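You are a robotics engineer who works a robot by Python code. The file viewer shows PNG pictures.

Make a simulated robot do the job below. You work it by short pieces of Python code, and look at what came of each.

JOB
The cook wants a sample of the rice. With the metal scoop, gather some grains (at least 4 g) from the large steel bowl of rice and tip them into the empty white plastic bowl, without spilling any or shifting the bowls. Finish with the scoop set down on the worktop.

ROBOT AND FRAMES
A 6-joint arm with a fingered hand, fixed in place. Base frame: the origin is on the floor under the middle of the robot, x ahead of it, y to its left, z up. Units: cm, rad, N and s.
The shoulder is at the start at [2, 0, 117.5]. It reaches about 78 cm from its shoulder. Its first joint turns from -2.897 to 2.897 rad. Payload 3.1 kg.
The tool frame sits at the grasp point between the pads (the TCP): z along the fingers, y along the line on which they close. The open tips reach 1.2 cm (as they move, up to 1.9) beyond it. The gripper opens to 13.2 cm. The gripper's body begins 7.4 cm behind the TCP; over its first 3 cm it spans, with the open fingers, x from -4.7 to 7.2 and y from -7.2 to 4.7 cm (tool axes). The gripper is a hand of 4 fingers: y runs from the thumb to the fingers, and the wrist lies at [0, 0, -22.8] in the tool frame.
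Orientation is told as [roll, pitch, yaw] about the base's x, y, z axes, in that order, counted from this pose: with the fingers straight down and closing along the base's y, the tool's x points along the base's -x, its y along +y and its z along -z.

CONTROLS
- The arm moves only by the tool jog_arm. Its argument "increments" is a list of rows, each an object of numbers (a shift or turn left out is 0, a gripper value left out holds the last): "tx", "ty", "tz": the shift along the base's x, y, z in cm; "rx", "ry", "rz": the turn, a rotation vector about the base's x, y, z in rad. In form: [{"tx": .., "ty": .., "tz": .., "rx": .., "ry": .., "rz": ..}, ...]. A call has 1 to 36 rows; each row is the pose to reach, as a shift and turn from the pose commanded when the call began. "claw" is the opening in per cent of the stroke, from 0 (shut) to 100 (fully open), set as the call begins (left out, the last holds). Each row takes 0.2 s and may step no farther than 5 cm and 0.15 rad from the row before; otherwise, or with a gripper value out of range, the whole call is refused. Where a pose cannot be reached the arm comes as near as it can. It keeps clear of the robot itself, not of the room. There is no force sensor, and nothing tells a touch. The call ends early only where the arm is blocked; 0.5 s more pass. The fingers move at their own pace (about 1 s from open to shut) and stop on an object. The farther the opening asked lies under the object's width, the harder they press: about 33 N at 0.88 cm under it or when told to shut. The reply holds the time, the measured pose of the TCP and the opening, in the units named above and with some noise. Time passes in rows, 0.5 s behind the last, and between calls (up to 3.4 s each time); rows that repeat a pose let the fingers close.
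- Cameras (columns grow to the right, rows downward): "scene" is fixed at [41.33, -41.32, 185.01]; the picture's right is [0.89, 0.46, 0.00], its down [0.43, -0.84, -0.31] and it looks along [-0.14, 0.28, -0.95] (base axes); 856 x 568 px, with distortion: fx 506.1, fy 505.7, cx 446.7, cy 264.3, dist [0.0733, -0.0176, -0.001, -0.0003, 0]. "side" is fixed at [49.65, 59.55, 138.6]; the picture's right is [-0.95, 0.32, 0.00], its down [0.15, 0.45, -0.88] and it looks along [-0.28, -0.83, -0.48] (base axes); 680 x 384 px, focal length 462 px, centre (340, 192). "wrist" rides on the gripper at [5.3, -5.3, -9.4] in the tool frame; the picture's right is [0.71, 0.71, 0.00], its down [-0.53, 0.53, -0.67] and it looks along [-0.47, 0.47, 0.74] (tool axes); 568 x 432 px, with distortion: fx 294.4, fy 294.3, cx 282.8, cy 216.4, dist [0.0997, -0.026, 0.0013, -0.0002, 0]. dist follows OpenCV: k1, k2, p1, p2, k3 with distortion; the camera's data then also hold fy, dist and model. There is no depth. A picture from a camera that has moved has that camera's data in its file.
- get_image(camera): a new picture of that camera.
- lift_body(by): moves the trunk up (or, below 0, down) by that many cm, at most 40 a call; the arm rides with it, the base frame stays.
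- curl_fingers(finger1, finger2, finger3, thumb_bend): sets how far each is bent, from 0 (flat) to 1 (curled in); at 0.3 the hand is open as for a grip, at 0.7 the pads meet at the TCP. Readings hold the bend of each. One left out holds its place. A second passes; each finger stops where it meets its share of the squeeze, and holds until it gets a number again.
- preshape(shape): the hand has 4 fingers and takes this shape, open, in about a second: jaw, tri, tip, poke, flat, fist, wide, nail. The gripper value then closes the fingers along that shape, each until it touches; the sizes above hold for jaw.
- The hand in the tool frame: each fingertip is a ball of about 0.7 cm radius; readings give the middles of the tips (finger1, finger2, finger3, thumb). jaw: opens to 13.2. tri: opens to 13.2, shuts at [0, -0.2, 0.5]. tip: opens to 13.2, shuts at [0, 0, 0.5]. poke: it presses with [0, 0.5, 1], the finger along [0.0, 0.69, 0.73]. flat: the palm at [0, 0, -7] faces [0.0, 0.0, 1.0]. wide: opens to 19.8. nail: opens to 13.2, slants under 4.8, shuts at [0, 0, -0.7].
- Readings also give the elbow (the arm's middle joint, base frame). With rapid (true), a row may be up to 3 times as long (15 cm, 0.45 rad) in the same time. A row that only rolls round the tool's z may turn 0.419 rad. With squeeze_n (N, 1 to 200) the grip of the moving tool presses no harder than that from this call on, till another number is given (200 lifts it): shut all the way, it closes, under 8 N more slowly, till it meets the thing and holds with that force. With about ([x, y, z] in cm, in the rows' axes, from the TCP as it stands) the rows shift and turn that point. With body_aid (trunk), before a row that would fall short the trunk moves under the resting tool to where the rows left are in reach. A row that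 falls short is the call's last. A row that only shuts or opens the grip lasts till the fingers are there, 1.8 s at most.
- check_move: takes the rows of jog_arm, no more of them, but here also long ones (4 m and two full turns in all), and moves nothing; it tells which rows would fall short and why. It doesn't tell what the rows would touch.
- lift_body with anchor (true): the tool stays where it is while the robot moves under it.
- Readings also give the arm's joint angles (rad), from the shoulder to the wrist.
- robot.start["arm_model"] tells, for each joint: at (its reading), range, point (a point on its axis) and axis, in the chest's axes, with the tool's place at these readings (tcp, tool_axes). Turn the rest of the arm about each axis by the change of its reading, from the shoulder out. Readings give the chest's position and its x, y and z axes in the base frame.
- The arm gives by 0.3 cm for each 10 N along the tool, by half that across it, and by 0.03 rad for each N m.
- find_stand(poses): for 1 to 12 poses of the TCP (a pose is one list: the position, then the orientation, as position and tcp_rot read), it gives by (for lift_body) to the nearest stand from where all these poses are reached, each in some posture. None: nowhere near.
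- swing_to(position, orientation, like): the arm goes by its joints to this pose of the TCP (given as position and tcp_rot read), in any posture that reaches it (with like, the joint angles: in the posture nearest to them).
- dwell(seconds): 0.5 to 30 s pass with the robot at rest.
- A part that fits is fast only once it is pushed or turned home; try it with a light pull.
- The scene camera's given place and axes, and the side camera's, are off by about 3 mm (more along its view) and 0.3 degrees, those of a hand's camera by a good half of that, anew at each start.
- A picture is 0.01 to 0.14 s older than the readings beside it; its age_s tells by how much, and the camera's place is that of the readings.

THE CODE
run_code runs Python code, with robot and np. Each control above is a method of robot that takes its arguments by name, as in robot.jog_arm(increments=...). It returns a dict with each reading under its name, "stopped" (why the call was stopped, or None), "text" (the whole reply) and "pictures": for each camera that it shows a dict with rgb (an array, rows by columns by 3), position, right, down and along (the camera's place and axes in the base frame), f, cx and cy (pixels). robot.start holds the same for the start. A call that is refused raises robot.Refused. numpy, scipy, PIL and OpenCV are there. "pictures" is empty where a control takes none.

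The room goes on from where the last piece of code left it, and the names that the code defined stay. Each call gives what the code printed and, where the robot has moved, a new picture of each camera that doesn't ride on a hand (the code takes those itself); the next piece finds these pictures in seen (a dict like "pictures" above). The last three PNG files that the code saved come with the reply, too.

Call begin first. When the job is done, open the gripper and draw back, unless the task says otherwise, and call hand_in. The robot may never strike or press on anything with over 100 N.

Request:
begin()

```text
The code runs in /workdir/runs/start0.
time_s: 0.0
position: [21.9, -21.46, 110.94]
tcp_rot: [0.002, -0.001, -0.001]
grip_width: 13.21
shape: jaw
bend: [0.3, 0.3, 0.3, 0.3]
fingertips: [[7.17, -0.03, 0.48], [0.05, 7.21, 0.51], [-7.2, 0.01, 0.48], [-0.01, -7.27, 0.45]]
joint angles: [0.827, 0.035, 0.0, 2.077, 0.0, 1.03, -2.398]
elbow: [4.8, -3.36, 144.86]
trunk travel left (down, up): [-30.0, 8.6]
chest position: [0.0, -0.03, 117.47]
chest axes: [[1.0, 0.0, -0.0005], [0.0, 1.0, -0.0003], [0.0005, 0.0003, 1.0]]
at 0 s; pictures: scene, side
```

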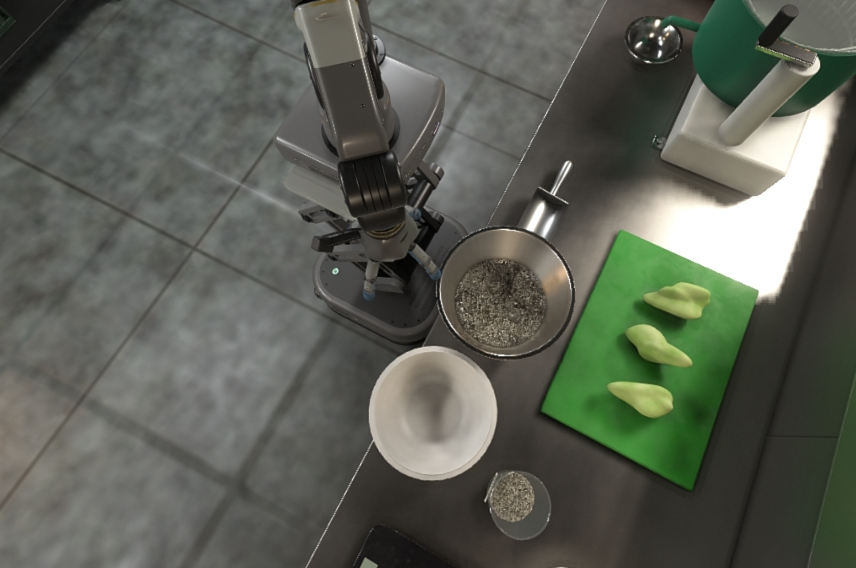

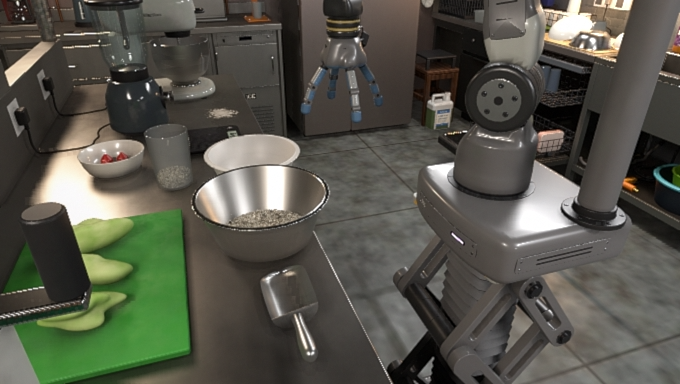

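```python
import numpy as np, cv2, json
from PIL import Image
print(robot.start.keys())
print(robot.start['arm_model'])
for k,v in robot.start['pictures'].items():
    print(k,{a:b for a,b in v.items() if a!='rgb'})
print(robot.start['text'])
sc=robot.start['pictures']['scene']['rgb']; sd=robot.start['pictures']['side']['rgb']
Image.fromarray(sc[130:500,350:650]).resize((900,1110),Image.LANCZOS).save('a.png')
Image.fromarray(sd[110:384,150:400]).resize((1000,1096),Image.LANCZOS).save('b.png')
w=robot.get_image(camera='wrist')
print(w.keys())
print({a:b for a,b in w['pictures']['wrist'].items() if a!='rgb'})
Image.fromarray(w['pictures']['wrist']['rgb']).save('c.png')
```

```text
dict_keys(['stopped', 'text', 'time_s', 'position', 'tcp_rot', 'grip_width', 'shape', 'bend', 'fingertips', 'joint angles', 'elbow', 'trunk travel left (down, up)', 'chest position', 'chest axes', 'pictures', 'arm_model'])
{'at': [0.82694, 0.03543, 0.0, 2.07642, 0.0, 1.02957, -2.39773], 'range': [[-2.86234, 2.86234], [-1.46608, 2.05949], [0.0, 0.0], [0.03491, 2.56563], [-2.86234, 2.86234], [-2.00713, 2.00713], [-3.00197, 3.00197]], 'point': [[1.95, -0.03, -15.04], [1.94, -0.03, 0.07], [2.13, -0.25, 8.31], [4.86, -3.23, 27.4], [11.05, -9.96, 25.83], [21.73, -21.55, 16.36], [21.73, -21.55, 9.36]], 'axis': [[0.0005, 0.0003, -1.0], [0.7359, 0.6771, 0.0006], [0.0, 0.0, 0.0], [0.7359, 0.6771, 0.0006], [0.5806, -0.6306, -0.5149], [0.7359, 0.6771, 0.0005], [0.0005, 0.0002, -1.0]], 'slides': [False, False, False, False, False, False, False], 'tcp': [21.74, -21.54, -6.42], 'tool_axes': [[-1.0, -0.0001, -0.0005], [-0.0001, 1.0, 0.0002], [0.0005, 0.0002, -1.0]]}
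scene {'position': array([ 41.33, -41.32, 185.01]), 'right': array([0.8901, 0.4558, 0.    ]), 'down': array([ 0.4326, -0.8448, -0.3149]), 'along': array([-0.1435,  0.2802, -0.9491]), 'f': 506.1, 'cx': 446.7, 'cy': 264.3, 'fy': 505.7, 'dist': array([ 0.0733, -0.0176, -0.001 , -0.0003,  0.    ]), 'model': 'radial', 'age_s': 0.021}
wrist {'position': array([ 16.65, -26.72, 120.38]), 'right': array([-7.056e-01,  7.086e-01,  7.000e-04]), 'down': array([0.5271, 0.5243, 0.6687]), 'along': array([ 0.4734,  0.4723, -0.7435]), 'f': 294.4, 'cx': 282.8, 'cy': 216.4, 'fy': 294.3, 'dist': array([ 0.0997, -0.026 ,  0.0013, -0.0002,  0.    ]), 'model': 'radial', 'age_s': 0.033}
side {'position': array([ 49.65,  59.55, 138.6 ]), 'right': array([-0.9482,  0.3177,  0.    ]), 'down': array([ 0.1521,  0.454 , -0.8779]), 'along': array([-0.2789, -0.8324, -0.4788]), 'f': 461.5, 'cx': 340.0, 'cy': 192.0, 'age_s': 0.033}
time_s: 0.0
position: [21.9, -21.46, 110.94]
tcp_rot: [0.002, -0.001, -0.001]
grip_width: 13.21
shape: jaw
bend: [0.3, 0.3, 0.3, 0.3]
fingertips: [[7.17, -0.03, 0.48], [0.05, 7.21, 0.51], [-7.2, 0.01, 0.48], [-0.01, -7.27, 0.45]]
joint angles: [0.827, 0.035, 0.0, 2.077, 0.0, 1.03, -2.398]
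elbow: [4.8, -3.36, 144.86]
trunk travel left (down, up): [-30.0, 8.6]
chest position: [0.0, -0.03, 117.47]
chest axes: [[1.0, 0.0, -0.0005], [0.0, 1.0, -0.0003], [0.0005, 0.0003, 1.0]]
dict_keys(['stopped', 'text', 'taken', 'pictures'])
{'position': array([ 16.65, -26.72, 120.38]), 'right': array([-7.056e-01,  7.086e-01,  7.000e-04]), 'down': array([0.5271, 0.5243, 0.6687]), 'along': array([ 0.4734,  0.4723, -0.7435]), 'f': 294.4, 'cx': 282.8, 'cy': 216.4, 'fy': 294.3, 'dist': array([ 0.0997, -0.026 ,  0.0013, -0.0002,  0.    ]), 'model': 'radial', 'age_s': 0.033}
at 0 s; pictures: a.png, b.png, c.png
```

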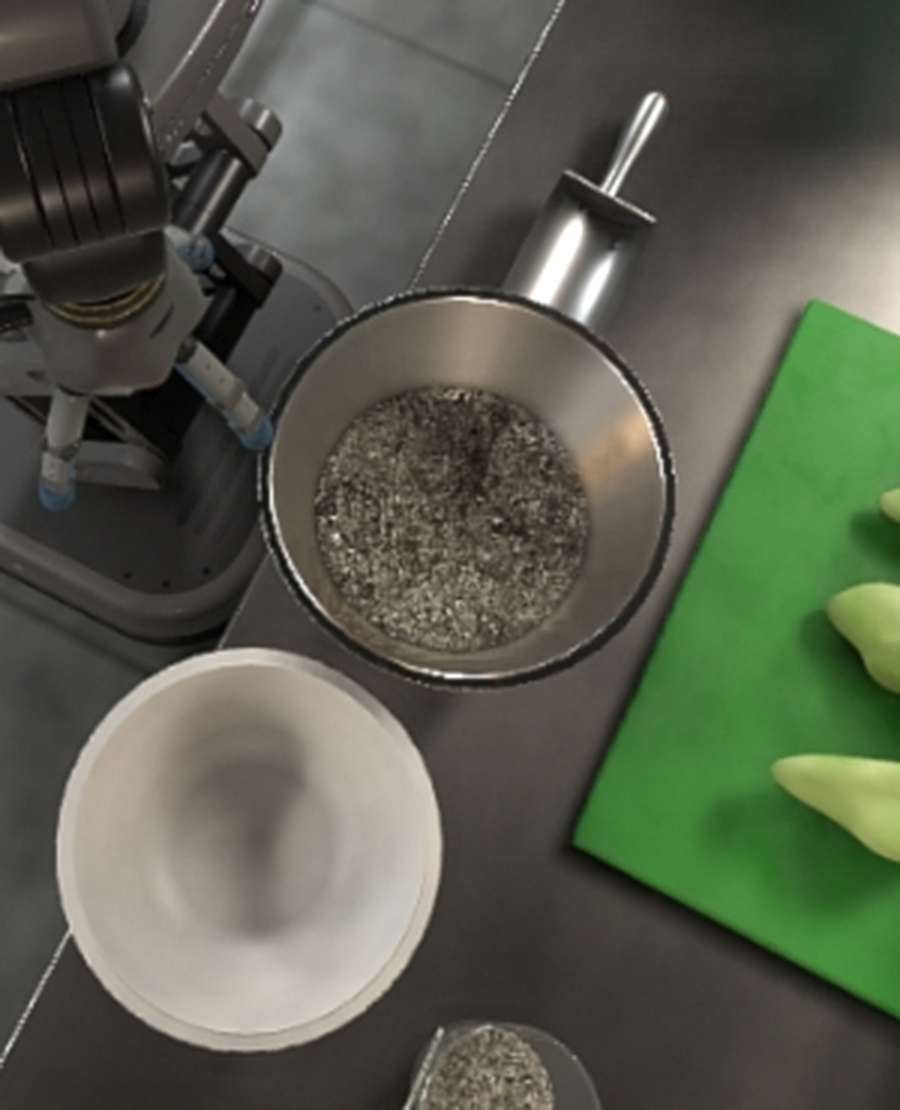

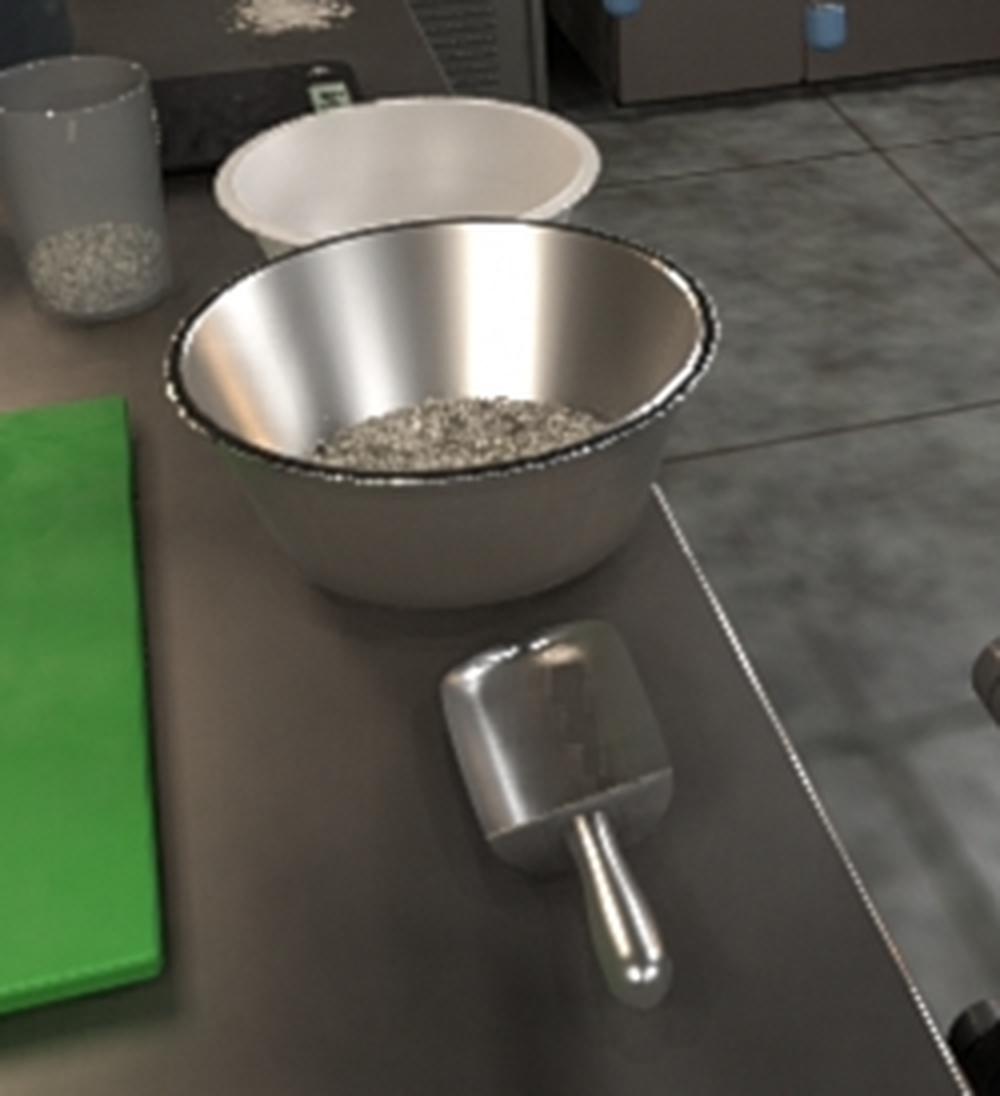

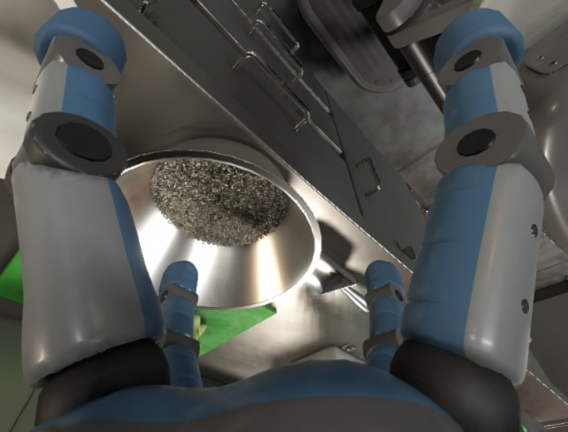

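```python
from scipy.spatial.transform import Rotation as Rot
from scipy.optimize import least_squares
def ray(c,u,v):
    K=np.array([[c['f'],0,c['cx']],[0,c.get('fy',c['f']),c['cy']],[0,0,1]])
    if 'dist' in c:
        x,y=cv2.undistortPoints(np.array([[[u,v]]],float),K,np.array(c['dist']))[0,0]
    else: x,y=(u-c['cx'])/c['f'],(v-c['cy'])/c['f']
    d=x*c['right']+y*c['down']+c['along']
    return np.array(c['position']),d/np.linalg.norm(d)
def proj(c,P):
    P=np.atleast_2d(P)-c['position']
    q=np.stack([P@c['right'],P@c['down'],P@c['along']],1)
    x=q[:,0]/q[:,2];y=q[:,1]/q[:,2]
    if 'dist' in c:
        k1,k2,p1,p2,k3=c['dist'];r2=x*x+y*y
        s=1+k1*r2+k2*r2**2+k3*r2**3
        x,y=x*s+2*p1*x*y+p2*(r2+2*x*x),y*s+p1*(r2+2*y*y)+2*p2*x*y
    return np.stack([c['f']*x+c['cx'],c.get('fy',c['f'])*y+c['cy']],1)
def tri(*obs):
    A=np.zeros((3,3));b=np.zeros(3);rs=[]
    for c,u,v in obs:
        o,d=ray(c,u,v);M=np.eye(3)-np.outer(d,d);A+=M;b+=M@o;rs.append((o,M))
    p=np.linalg.solve(A,b)
    return p.round(2),[round(float(np.linalg.norm(M@(p-o))),2) for o,M in rs]
def onz(c,u,v,z):
    o,d=ray(c,u,v);return (o+d*(z-o[2])/d[2]).round(2)
S0=robot.start['pictures']['scene'];D0=robot.start['pictures']['side'];W0=w['pictures']['wrist']
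a=lambda u,v:(S0,350+(u+.5)/3-.5,130+(v+.5)/3-.5)
b=lambda u,v:(D0,150+(u+.5)/4-.5,110+(v+.5)/4-.5)
print('handle end',tri(a(655,103),b(643,978)))
print('handle root',tri(a(608,192),b(587,818)))
print('back corner -x',tri(a(567,172),b(672,770)))
print('back corner +x',tri(a(657,219),b(489,838)))
print('board corner',tri(a(810,300),b(160,965)))
print('board corner2',tri(a(574,843),b(125,397)))
def fitc(obs,x0):
    def res(p):
        r=[]
        for c,u,v in obs:
            o,d=ray(c,u,v);q=o+d*(p[2]-o[2])/d[2]
            r.append((np.hypot(q[0]-p[0],q[1]-p[1])-p[3])*abs(d[2])**.5)
        return r
    s=least_squares(res,x0);return s.x.round(2),np.round(s.fun,2)
print('steel',fitc([a(259,480),a(677,490),a(450,287),a(470,688),a(320,345),a(620,345),a(620,625),a(320,622),b(165,375),b(720,335),b(480,217),b(420,484),b(300,244),b(600,444)],[40,-10,100,12]))
print('white',fitc([a(57,850),a(442,850),a(250,647),a(250,1052),b(214,188),b(601,160),b(430,96),b(300,115)],[40,-35,100,12]))
print('rice',fitc([a(316,515),a(590,520),a(450,388),a(455,652),b(470,398),b(325,445),b(605,420)],[40,-10,94,8]))
```

```text
handle end (array([39.61, 17.54, 90.9 ]), [0.06, 0.06])
handle root (array([39.53,  9.81, 90.94]), [0.14, 0.14])
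back corner -x (array([36.33,  9.42, 91.94]), [0.01, 0.01])
back corner +x (array([43.18,  9.53, 90.81]), [0.04, 0.04])
board corner (array([54.81,  9.76, 88.7 ]), [0.1, 0.1])
board corner2 (array([ 54.8 , -30.09,  89.1 ]), [0.05, 0.05])
steel (array([ 39.69, -14.97,  98.23,  12.34]), array([ 0.12, -0.15, -0.12,  0.03, -0.19,  0.26, -0.29,  0.05,  0.1 ,
        0.01, -0.04,  0.2 ,  0.21, -0.05]))
white (array([ 37.67, -39.08,  96.31,  10.78]), array([ 0.03, -0.11,  0.02, -0.05,  0.16, -0.01, -0.11,  0.13]))
rice (array([ 39.59, -15.14,  89.4 ,   8.81]), array([-0.03,  0.09, -0.08,  0.  , -0.01, -0.11,  0.14]))
at 0 s; pictures: none, as the robot has not moved
```

```python
print('device knob',tri((S0,789,12),(D0,43,211)))
R0=np.diag([-1.,1,-1])
def Rof(rpy): return Rot.from_euler('xyz',rpy).as_matrix()@R0
def rpyof(R): return Rot.from_matrix(R@R0.T).as_euler('xyz')
def rv(v): return Rot.from_rotvec(v).as_matrix()
cmd={'p':np.array([21.8,-21.5,111.0]),'R':R0.copy()}
last=None
def rows_for(poses):
    rows=[]
    for p,R in poses:
        d=p-cmd['p'];r=Rot.from_matrix(R@cmd['R'].T).as_rotvec()
        rows.append(dict(tx=float(d[0]),ty=float(d[1]),tz=float(d[2]),rx=float(r[0]),ry=float(r[1]),rz=float(r[2])))
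    return rows
def interp(p0,Ra,p1,Rb,step=3,astep=0.1,ease=False):
    r=Rot.from_matrix(Rb@Ra.T).as_rotvec()
    n=max(1,int(np.ceil(max(np.linalg.norm(p1-p0)/step,np.linalg.norm(r)/astep)*(1.57 if ease else 1))))
    ts=np.arange(1,n+1)/n
    if ease: ts=(1-np.cos(np.pi*ts))/2
    return [(p0+(p1-p0)*t,rv(r*t)@Ra) for t in ts]
def show(r):
    print('t',r['time_s'],'pos',r['position'],'rot',r['tcp_rot'],'w',r['grip_width'],'stop',r['stopped'],'q',r['joint angles'])
def run(poses,quiet=False,**kw):
    global last
    for i in range(0,len(poses),36):
        ch=poses[i:i+36]
        last=robot.jog_arm(increments=rows_for(ch),**kw)
        if last['stopped']:
            print(last['text']);cmd['p']=np.array(last['position']);cmd['R']=Rof(last['tcp_rot']);raise RuntimeError('stopped')
        cmd['p'],cmd['R']=ch[-1][0].copy(),ch[-1][1].copy()
    if not quiet: show(last);print('  err',(np.array(last['position'])-cmd['p']).round(2),Rot.from_matrix(Rof(last['tcp_rot'])@cmd['R'].T).as_rotvec().round(3))
    return last
def goto(p,R=None,step=3,astep=0.1,ease=False,**kw):
    R=cmd['R'] if R is None else R
    return run(interp(cmd['p'],cmd['R'],np.array(p,float),R,step,astep,ease),**kw)
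def cam(n): return robot.get_image(camera=n)['pictures'][n]
def save(c,fn,box=None,s=2):
    im=Image.fromarray(c['rgb'] if isinstance(c,dict) else c)
    if box: im=im.crop(box)
    im.resize((int(im.width*s),int(im.height*s)),Image.LANCZOS).save(fn)
goto([31,-23,107])
W1=cam('wrist');save(W1,'a.png')
goto([31,2,107])
goto([33,3,101])
W2=cam('wrist');save(W2,'b.png')
print(W1['position'],W2['position'])
```

```text
device knob (array([ 58.55,  32.54, 124.92]), [0.06, 0.06])
t 1.9 pos [31.14, -22.97, 107.03] rot [0.002, 0.001, -0.001] w 13.21 stop None q [0.67, 0.356, 0.0, 1.803, 0.0, 0.983, -2.241]
  err [0.14 0.03 0.03] [ 0.002  0.001 -0.001]
t 4.3 pos [30.98, 2.34, 107.11] rot [0.0, 0.001, -0.001] w 13.21 stop None q [-0.072, 0.099, 0.0, 2.162, -0.002, 0.881, -1.497]
  err [-0.02  0.34  0.11] [ 0.     0.001 -0.001]
t 5.5 pos [32.97, 3.05, 101.04] rot [0.0, 0.001, -0.001] w 13.21 stop None q [-0.096, 0.304, 0.0, 2.154, 0.0, 0.684, -1.473]
  err [-0.03  0.05  0.04] [ 0.     0.001 -0.001]
[ 25.85 -28.3  116.38] [ 27.75  -2.28 110.34]
at 5 s; pictures: scene, side, a.png, b.png
```

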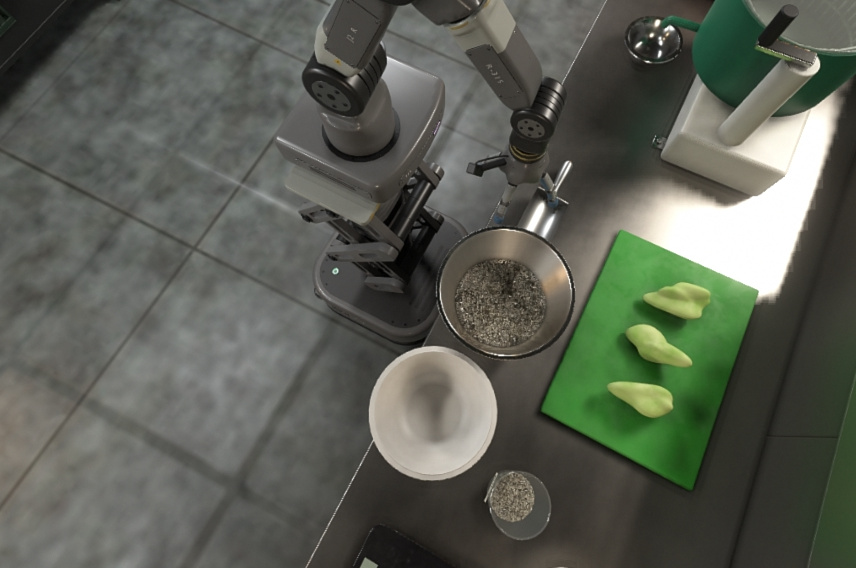

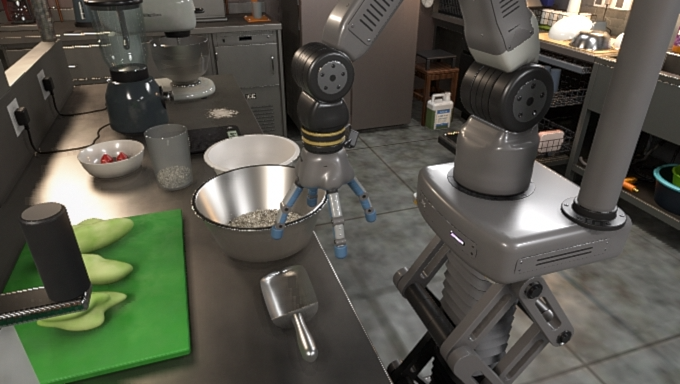

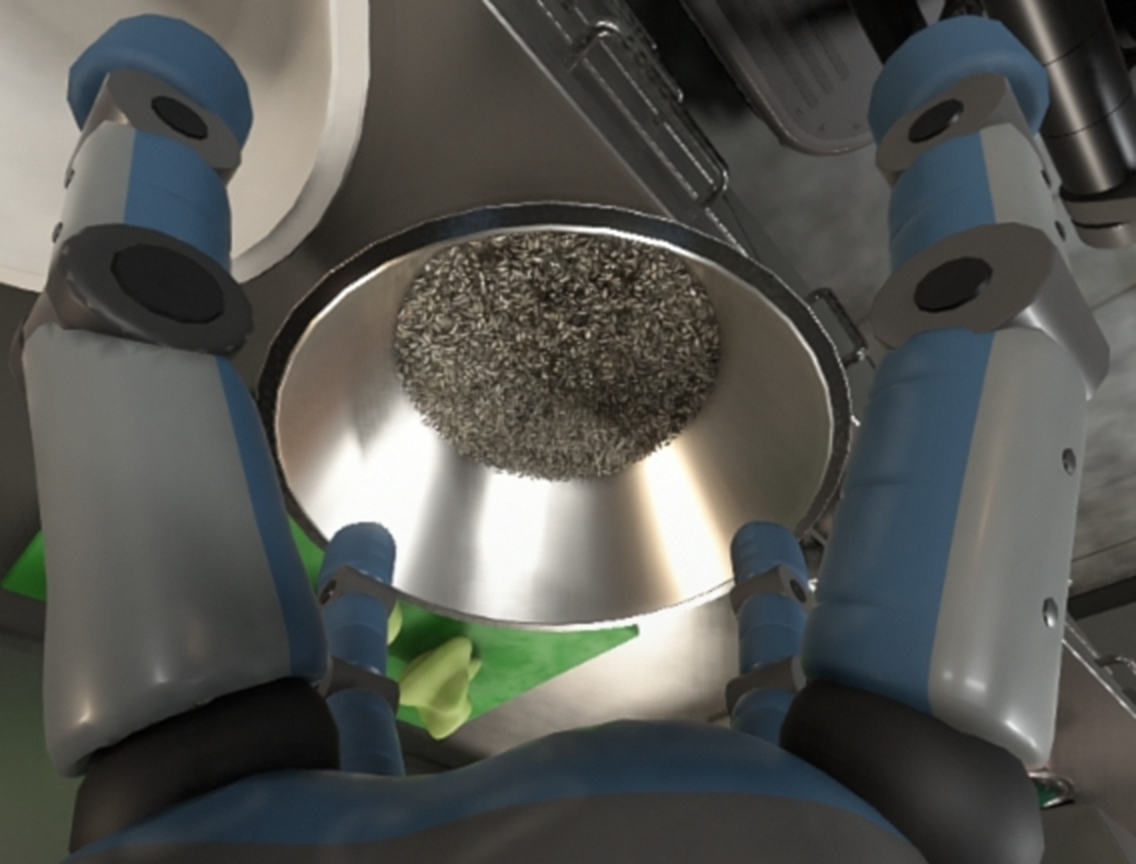

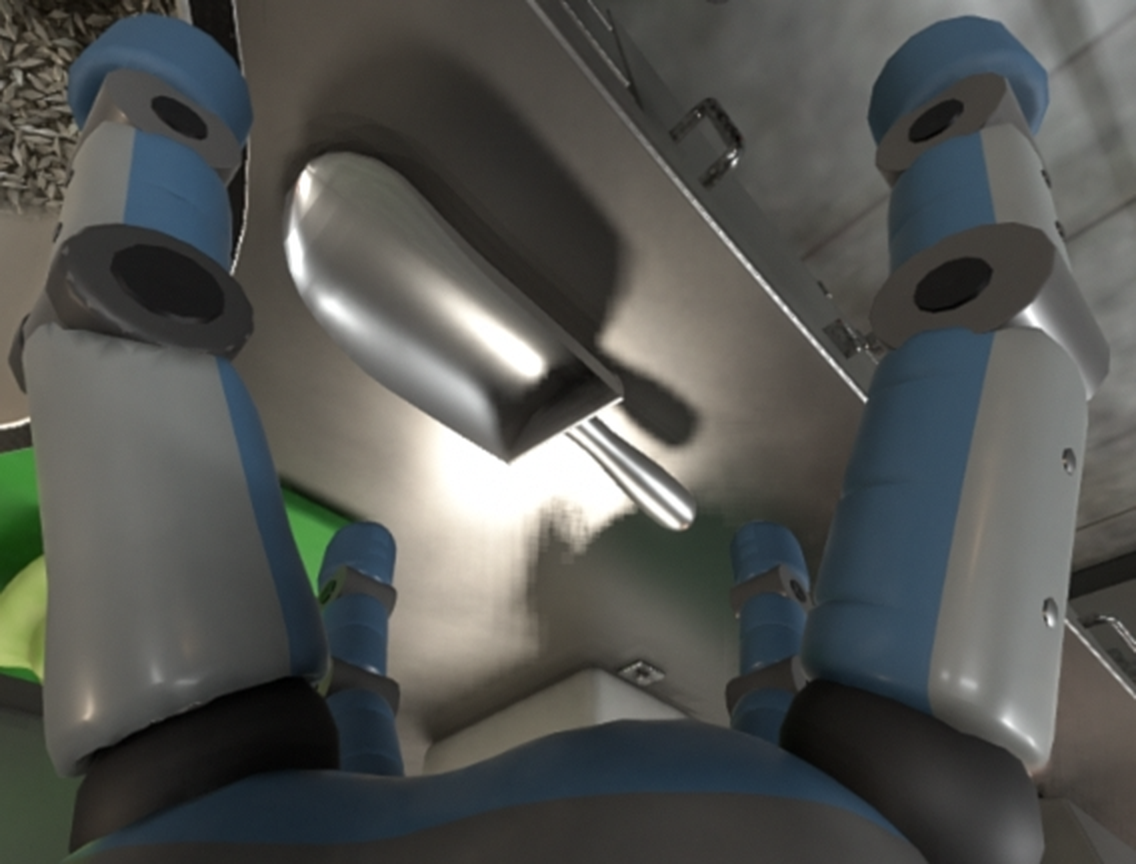

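```python
goto([35,10,105])
goto([33,13,103],Rof([0,0,-np.pi/4]))
W3=cam('wrist');save(W3,'a.png')
goto([39.6,14,101],Rof([0,0,-3*np.pi/4]))
W4=cam('wrist');save(W4,'b.png')
r=run([(cmd['p'],cmd['R'])]*5,claw=22);print(r['text'])
D=cam('side');W=cam('wrist')
A=np.array(Image.fromarray(D['rgb']).crop((220,120,400,384)).resize((720,1056),Image.LANCZOS))
B=np.zeros((1056,568,3),np.uint8);B[:432]=W['rgb']
Image.fromarray(np.hstack([A,B])).save('c.png')
```

```text
t 7.0 pos [35.03, 9.9, 105.02] rot [0.0, 0.001, -0.001] w 13.21 stop None q [-0.293, 0.307, 0.0, 1.96, 0.0, 0.874, -1.278]
  err [ 0.03 -0.1   0.02] [ 0.     0.001 -0.001]
t 9.1 pos [32.88, 13.03, 103.0] rot [0.001, -0.003, -0.782] w 13.21 stop None q [-0.396, 0.318, 0.0, 2.035, 0.0, 0.785, -0.389]
  err [-0.12  0.03  0.  ] [-0.001 -0.003  0.003]
t 12.7 pos [39.59, 13.9, 100.99] rot [0.002, -0.006, -2.355] w 13.21 stop None q [-0.358, 0.557, 0.0, 1.726, -0.005, 0.862, 1.145]
  err [-0.01 -0.1  -0.01] [-0.006  0.003  0.001]
t 15.8 pos [39.68, 14.02, 101.06] rot [0.002, -0.006, -2.353] w 2.92 stop None q [-0.356, 0.559, 0.0, 1.723, -0.005, 0.864, 1.141]
  err [0.08 0.02 0.06] [-0.006  0.003  0.003]
time_s: 15.8
position: [39.68, 14.02, 101.06]
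tcp_rot: [0.002, -0.006, -2.353]
grip_width: 2.92
shape: jaw
bend: [0.62, 0.61, 0.62, 0.61]
fingertips: [[2.1, 0.05, 0.46], [-0.01, 2.08, 0.45], [-2.09, -0.01, 0.49], [-0.04, -2.15, 0.53]]
joint angles: [-0.356, 0.559, 0.0, 1.723, -0.005, 0.864, 1.141]
elbow: [18.04, 5.94, 139.25]
joints allow a turn about the tool's z of: [1.745, -4.014]
trunk travel left (down, up): [-30.0, 8.6]
chest position: [0.17, 0.13, 117.51]
chest axes: [[1.0, 0.0, -0.0011], [0.0, 1.0, -0.0011], [0.0011, 0.0011, 1.0]]
at 16 s; pictures: scene, side, a.png, b.png, c.png
```

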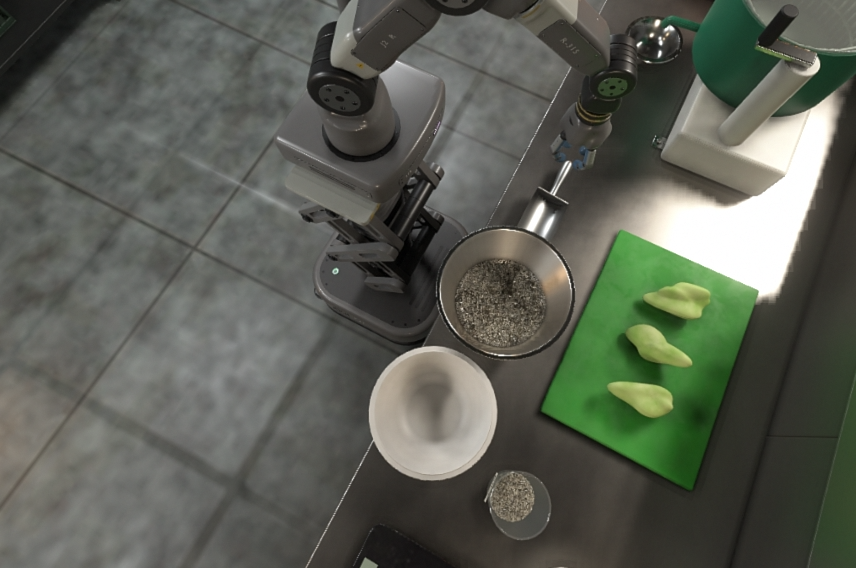

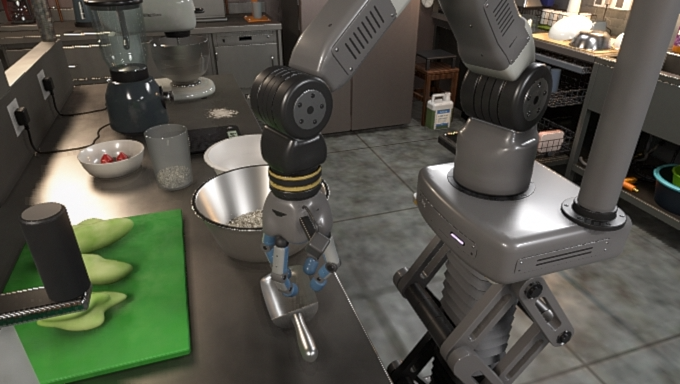

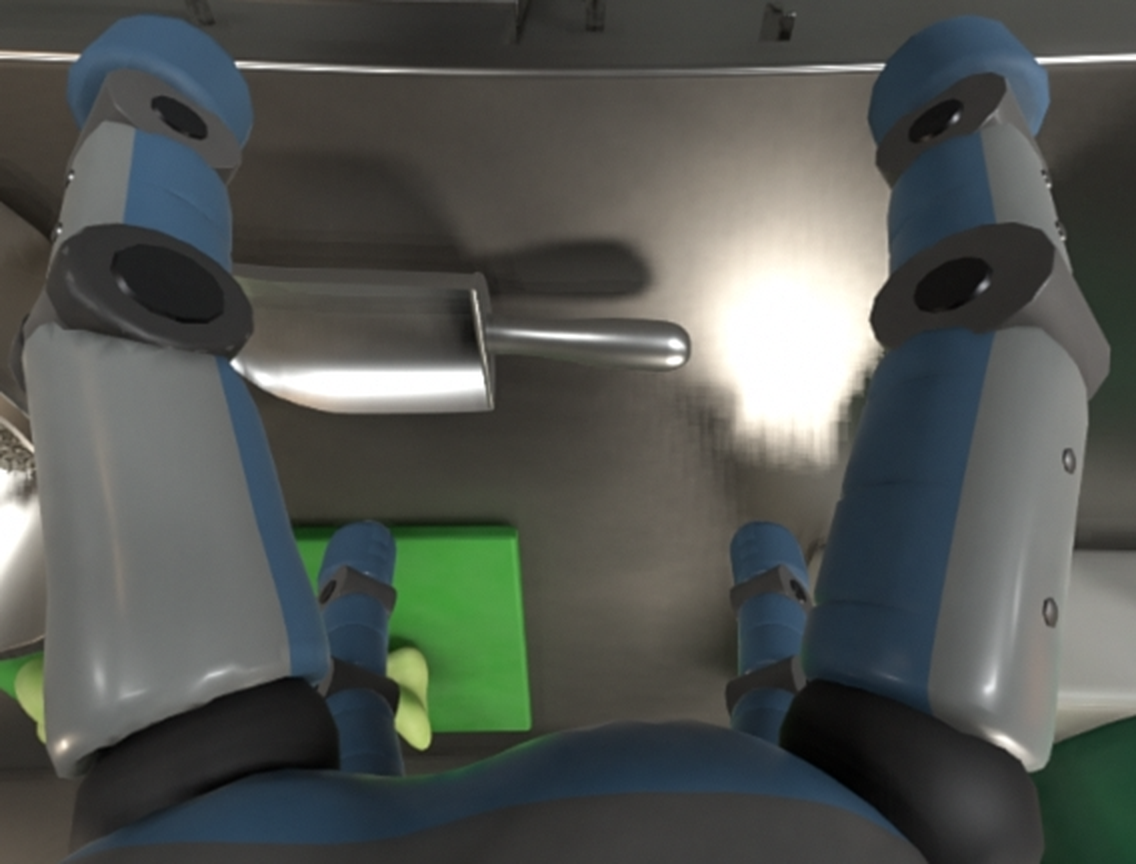

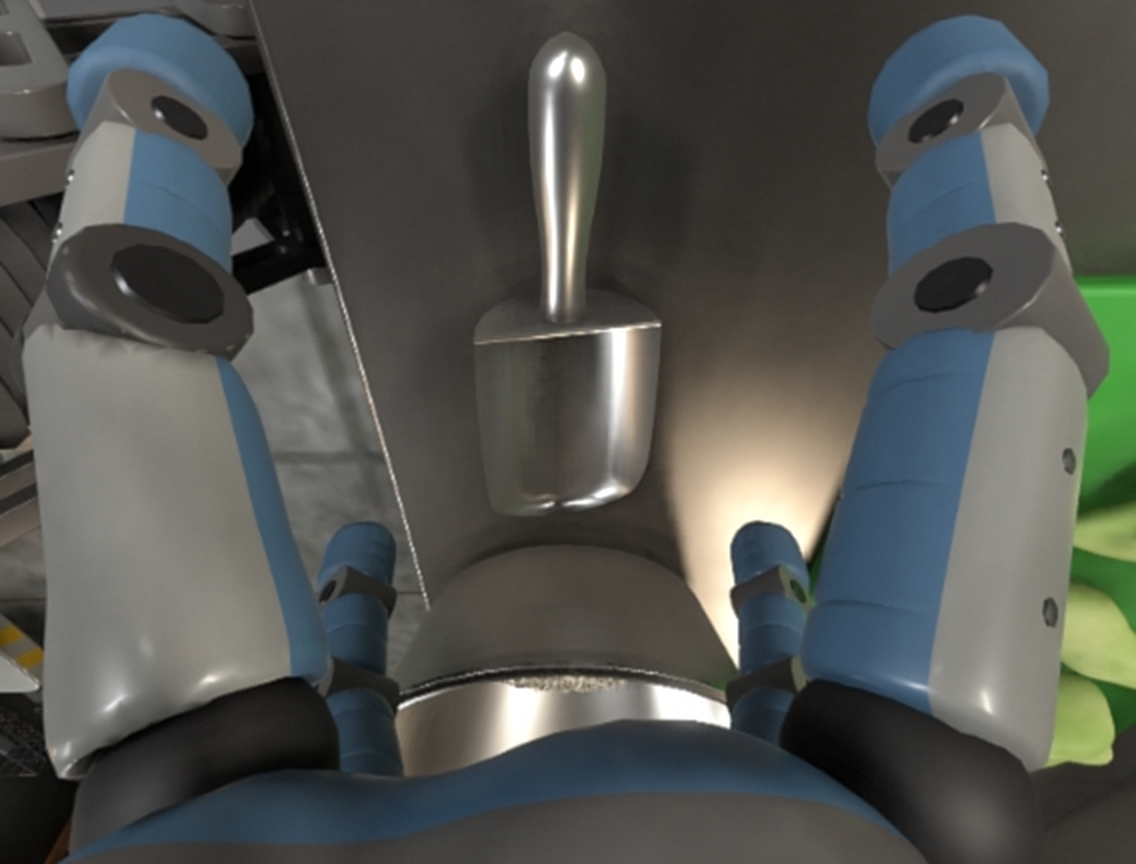

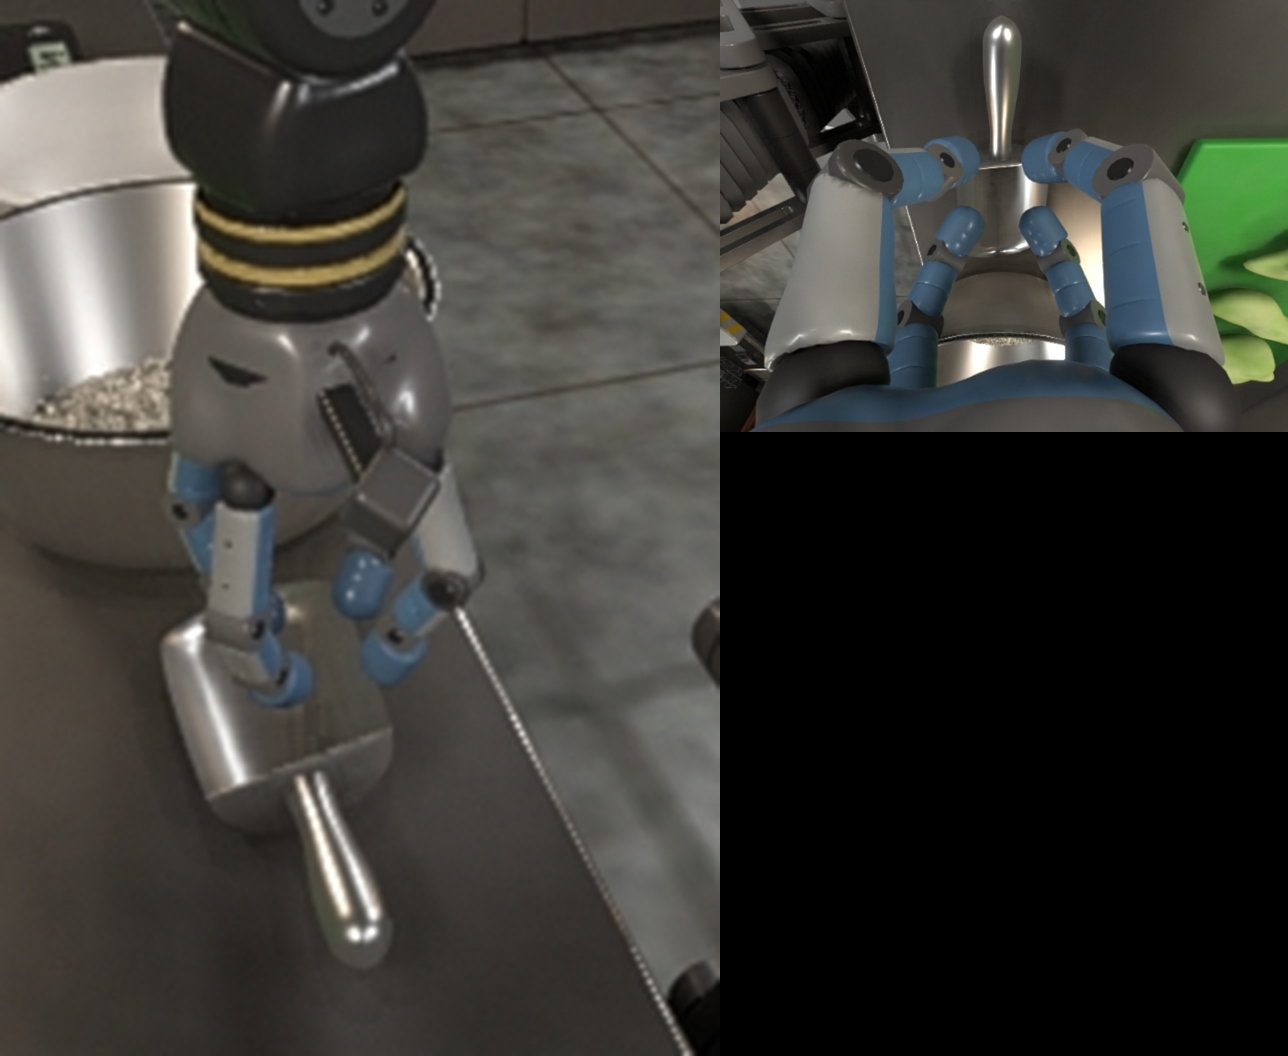

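```python
h=lambda c,u,v,s=2:(c,(u+.5)/s-.5,(v+.5)/s-.5)
print('corner-x',tri(h(W2,622,399),h(W3,483,273),h(W4,475,343),a(567,172),b(672,770)))
print('corner+x',tri(h(W2,509,462),h(W3,494,409),h(W4,661,323),a(657,219),b(489,838)))
print('end ball',tri(h(W2,675,510),h(W3,666,345),h(W4,567,72),a(654,106),b(643,978)))
print('root',tri(h(W3,490,335),h(W4,563,308),a(608,192),b(587,818)))
print('board',tri(h(W3,517,527),h(W1,638,626),a(810,300)))
print('edge',[onz(*h(W3,u,v),88) for u,v in [(400,69),(700,70)]],[onz(*h(W4,u,v),88) for u,v in [(280,110),(400,490)]], [onz(S0,u,v,88) for u,v in [(604,3),(490,222),(310,560)]],[onz(D0,u,v,88) for u,v in [(314,232),(391,383)]])
for z in (87,87.5,88,88.5):
    print(z,[onz(*h(W3,u,v),z)[0] for u,v in [(400,69),(700,70)]],[onz(*h(W4,u,v),z)[0] for u,v in [(280,110),(400,490)]], [onz(S0,u,v,z)[0] for u,v in [(604,3),(490,222),(310,560)]],[onz(D0,u,v,z)[0] for u,v in [(314,232),(391,383)]])
save(W4,'a.png',(200,0,370,280),4)
save(W3,'b.png',(100,110,370,230),4)
save(W2,'c.png',(130,60,370,280),4)
```

```text
corner-x (array([36.27,  9.54, 91.93]), [0.22, 0.44, 0.15, 0.13, 0.11])
corner+x (array([43.22,  9.52, 90.84]), [0.07, 0.11, 0.03, 0.09, 0.03])
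end ball (array([39.68, 17.44, 90.83]), [0.14, 0.2, 0.23, 0.13, 0.04])
root (array([39.47,  9.83, 90.71]), [0.2, 0.26, 0.14, 0.25])
board (array([54.84,  9.78, 88.71]), [0.09, 0.17, 0.14])
edge [array([30.3 ,  7.11, 88.  ]), array([30.29, 17.62, 88.  ])] [array([30.03, 15.85, 88.  ]), array([30.31, -3.07, 88.  ])] [array([30.11, 62.34, 88.  ]), array([30.44, -0.35, 88.  ]), array([ 30.07, -68.99,  88.  ])] [array([ 30.29, -14.4 ,  88.  ]), array([30.38, 22.93, 88.  ])]
87 [np.float64(30.5), np.float64(30.49)] [np.float64(29.6), np.float64(29.89)] [np.float64(30.0), np.float64(30.33), np.float64(29.96)] [np.float64(29.91), np.float64(30.0)]
87.5 [np.float64(30.4), np.float64(30.39)] [np.float64(29.81), np.float64(30.1)] [np.float64(30.05), np.float64(30.39), np.float64(30.01)] [np.float64(30.1), np.float64(30.19)]
88 [np.float64(30.3), np.float64(30.29)] [np.float64(30.03), np.float64(30.31)] [np.float64(30.11), np.float64(30.44), np.float64(30.07)] [np.float64(30.29), np.float64(30.38)]
88.5 [np.float64(30.2), np.float64(30.19)] [np.float64(30.24), np.float64(30.52)] [np.float64(30.17), np.float64(30.5), np.float64(30.13)] [np.float64(30.48), np.float64(30.57)]
at 16 s; pictures: a.png, b.png, c.png
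```

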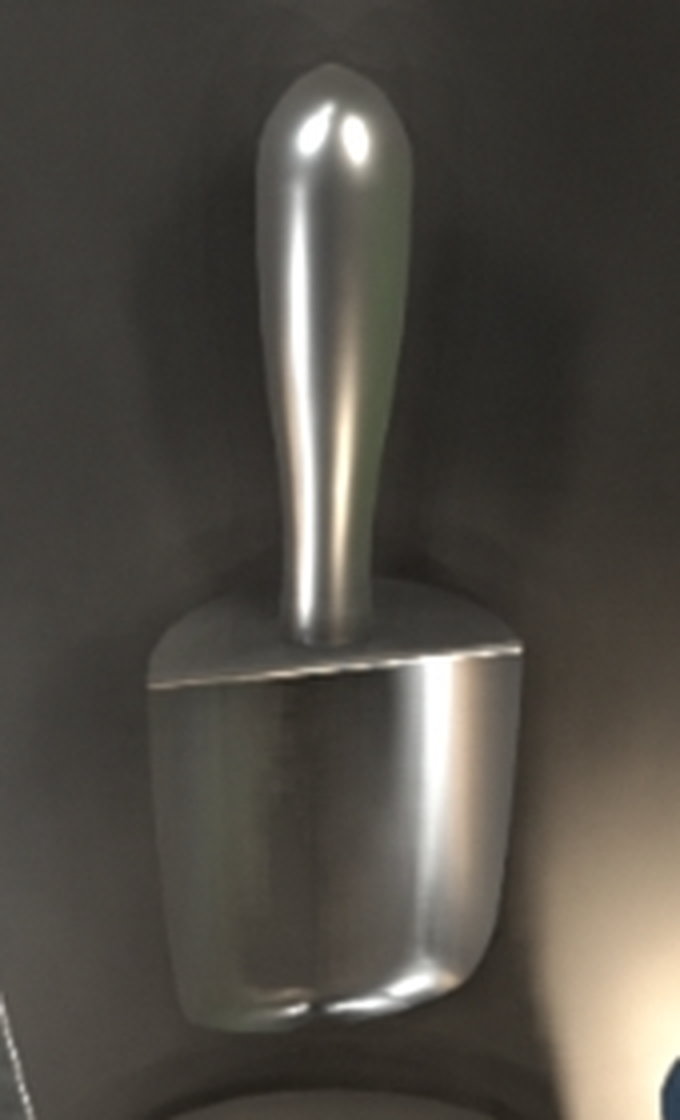

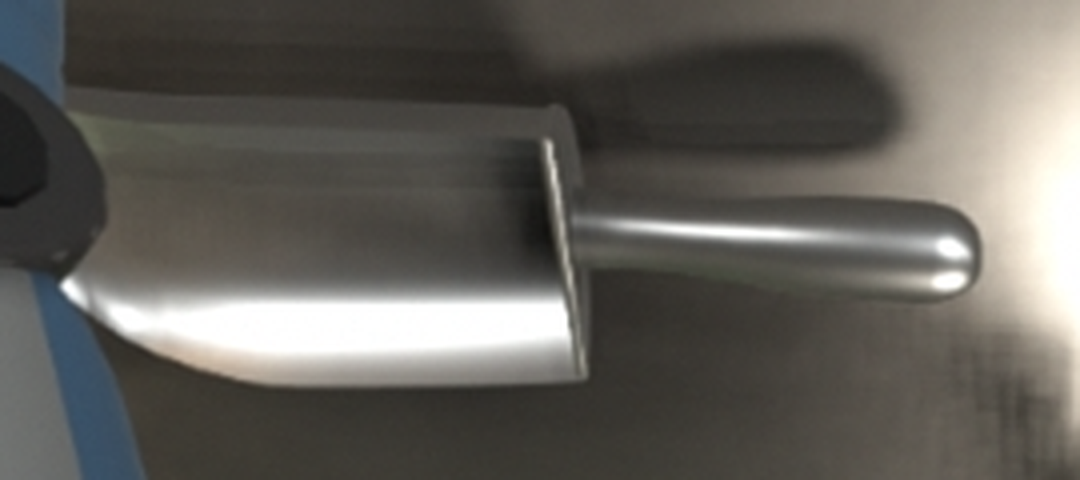

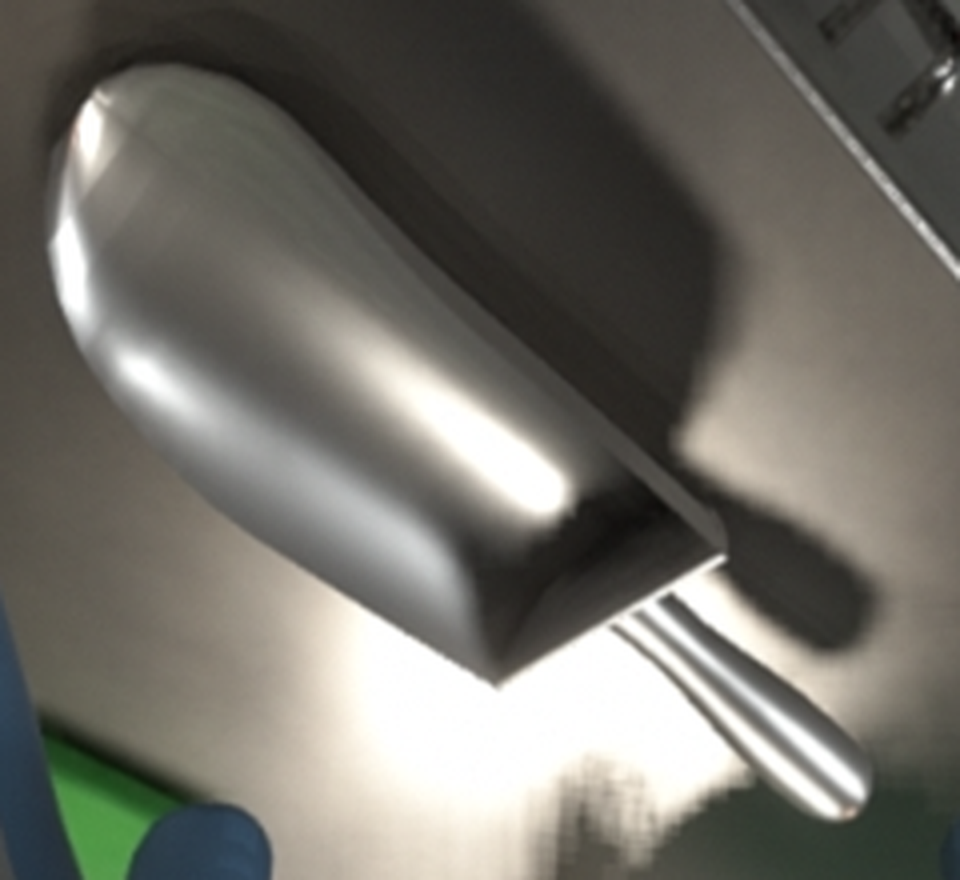

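```python
goto([39.6,14,103],claw=100)
goto([30,4,102],Rof([0,0,-np.pi/4]))
W5=cam('wrist');save(W5,'a.png',(130,100,450,280),4)
goto([33,2,110],Rof([0,0,-np.pi/2]))
Rv=rv([0.35,0,0])@Rof([0,0,-3*np.pi/4])
goto([37,-13,108],Rv)
W6=cam('wrist');save(W6,'b.png')
goto([42,-13,108],Rv)
W7=cam('wrist');save(W7,'c.png')
```

```text
t 16.5 pos [39.59, 14.11, 103.12] rot [0.004, -0.006, -2.352] w 10.61 stop None q [-0.358, 0.517, 0.0, 1.707, -0.005, 0.92, 1.143]
  err [-0.01  0.11  0.12] [-0.007  0.001  0.004]
t 20.4 pos [30.03, 3.91, 101.89] rot [0.001, -0.003, -0.786] w 13.18 stop None q [-0.136, 0.188, 0.0, 2.274, 0.0, 0.675, -0.648]
  err [ 0.03 -0.09 -0.11] [-0.001 -0.003 -0.001]
t 22.6 pos [32.96, 1.9, 110.07] rot [-0.004, -0.002, -1.572] w 13.18 stop None q [-0.063, 0.108, 0.0, 2.019, -0.003, 1.018, 0.065]
  err [-0.04 -0.1   0.07] [-0.002  0.004 -0.001]
t 25.5 pos [37.03, -12.94, 108.03] rot [-0.257, 0.241, -2.387] w 13.18 stop None q [0.536, 0.48, 0.0, 1.621, 0.316, 1.244, 0.117]
  err [0.03 0.06 0.03] [0.    0.006 0.002]
t 26.3 pos [42.04, -12.85, 107.95] rot [-0.259, 0.241, -2.385] w 13.18 stop None q [0.48, 0.637, 0.0, 1.36, 0.318, 1.328, 0.201]
  err [ 0.04  0.15 -0.05] [0.002 0.007 0.004]
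at 26 s; pictures: scene, side, a.png, b.png, c.png
```

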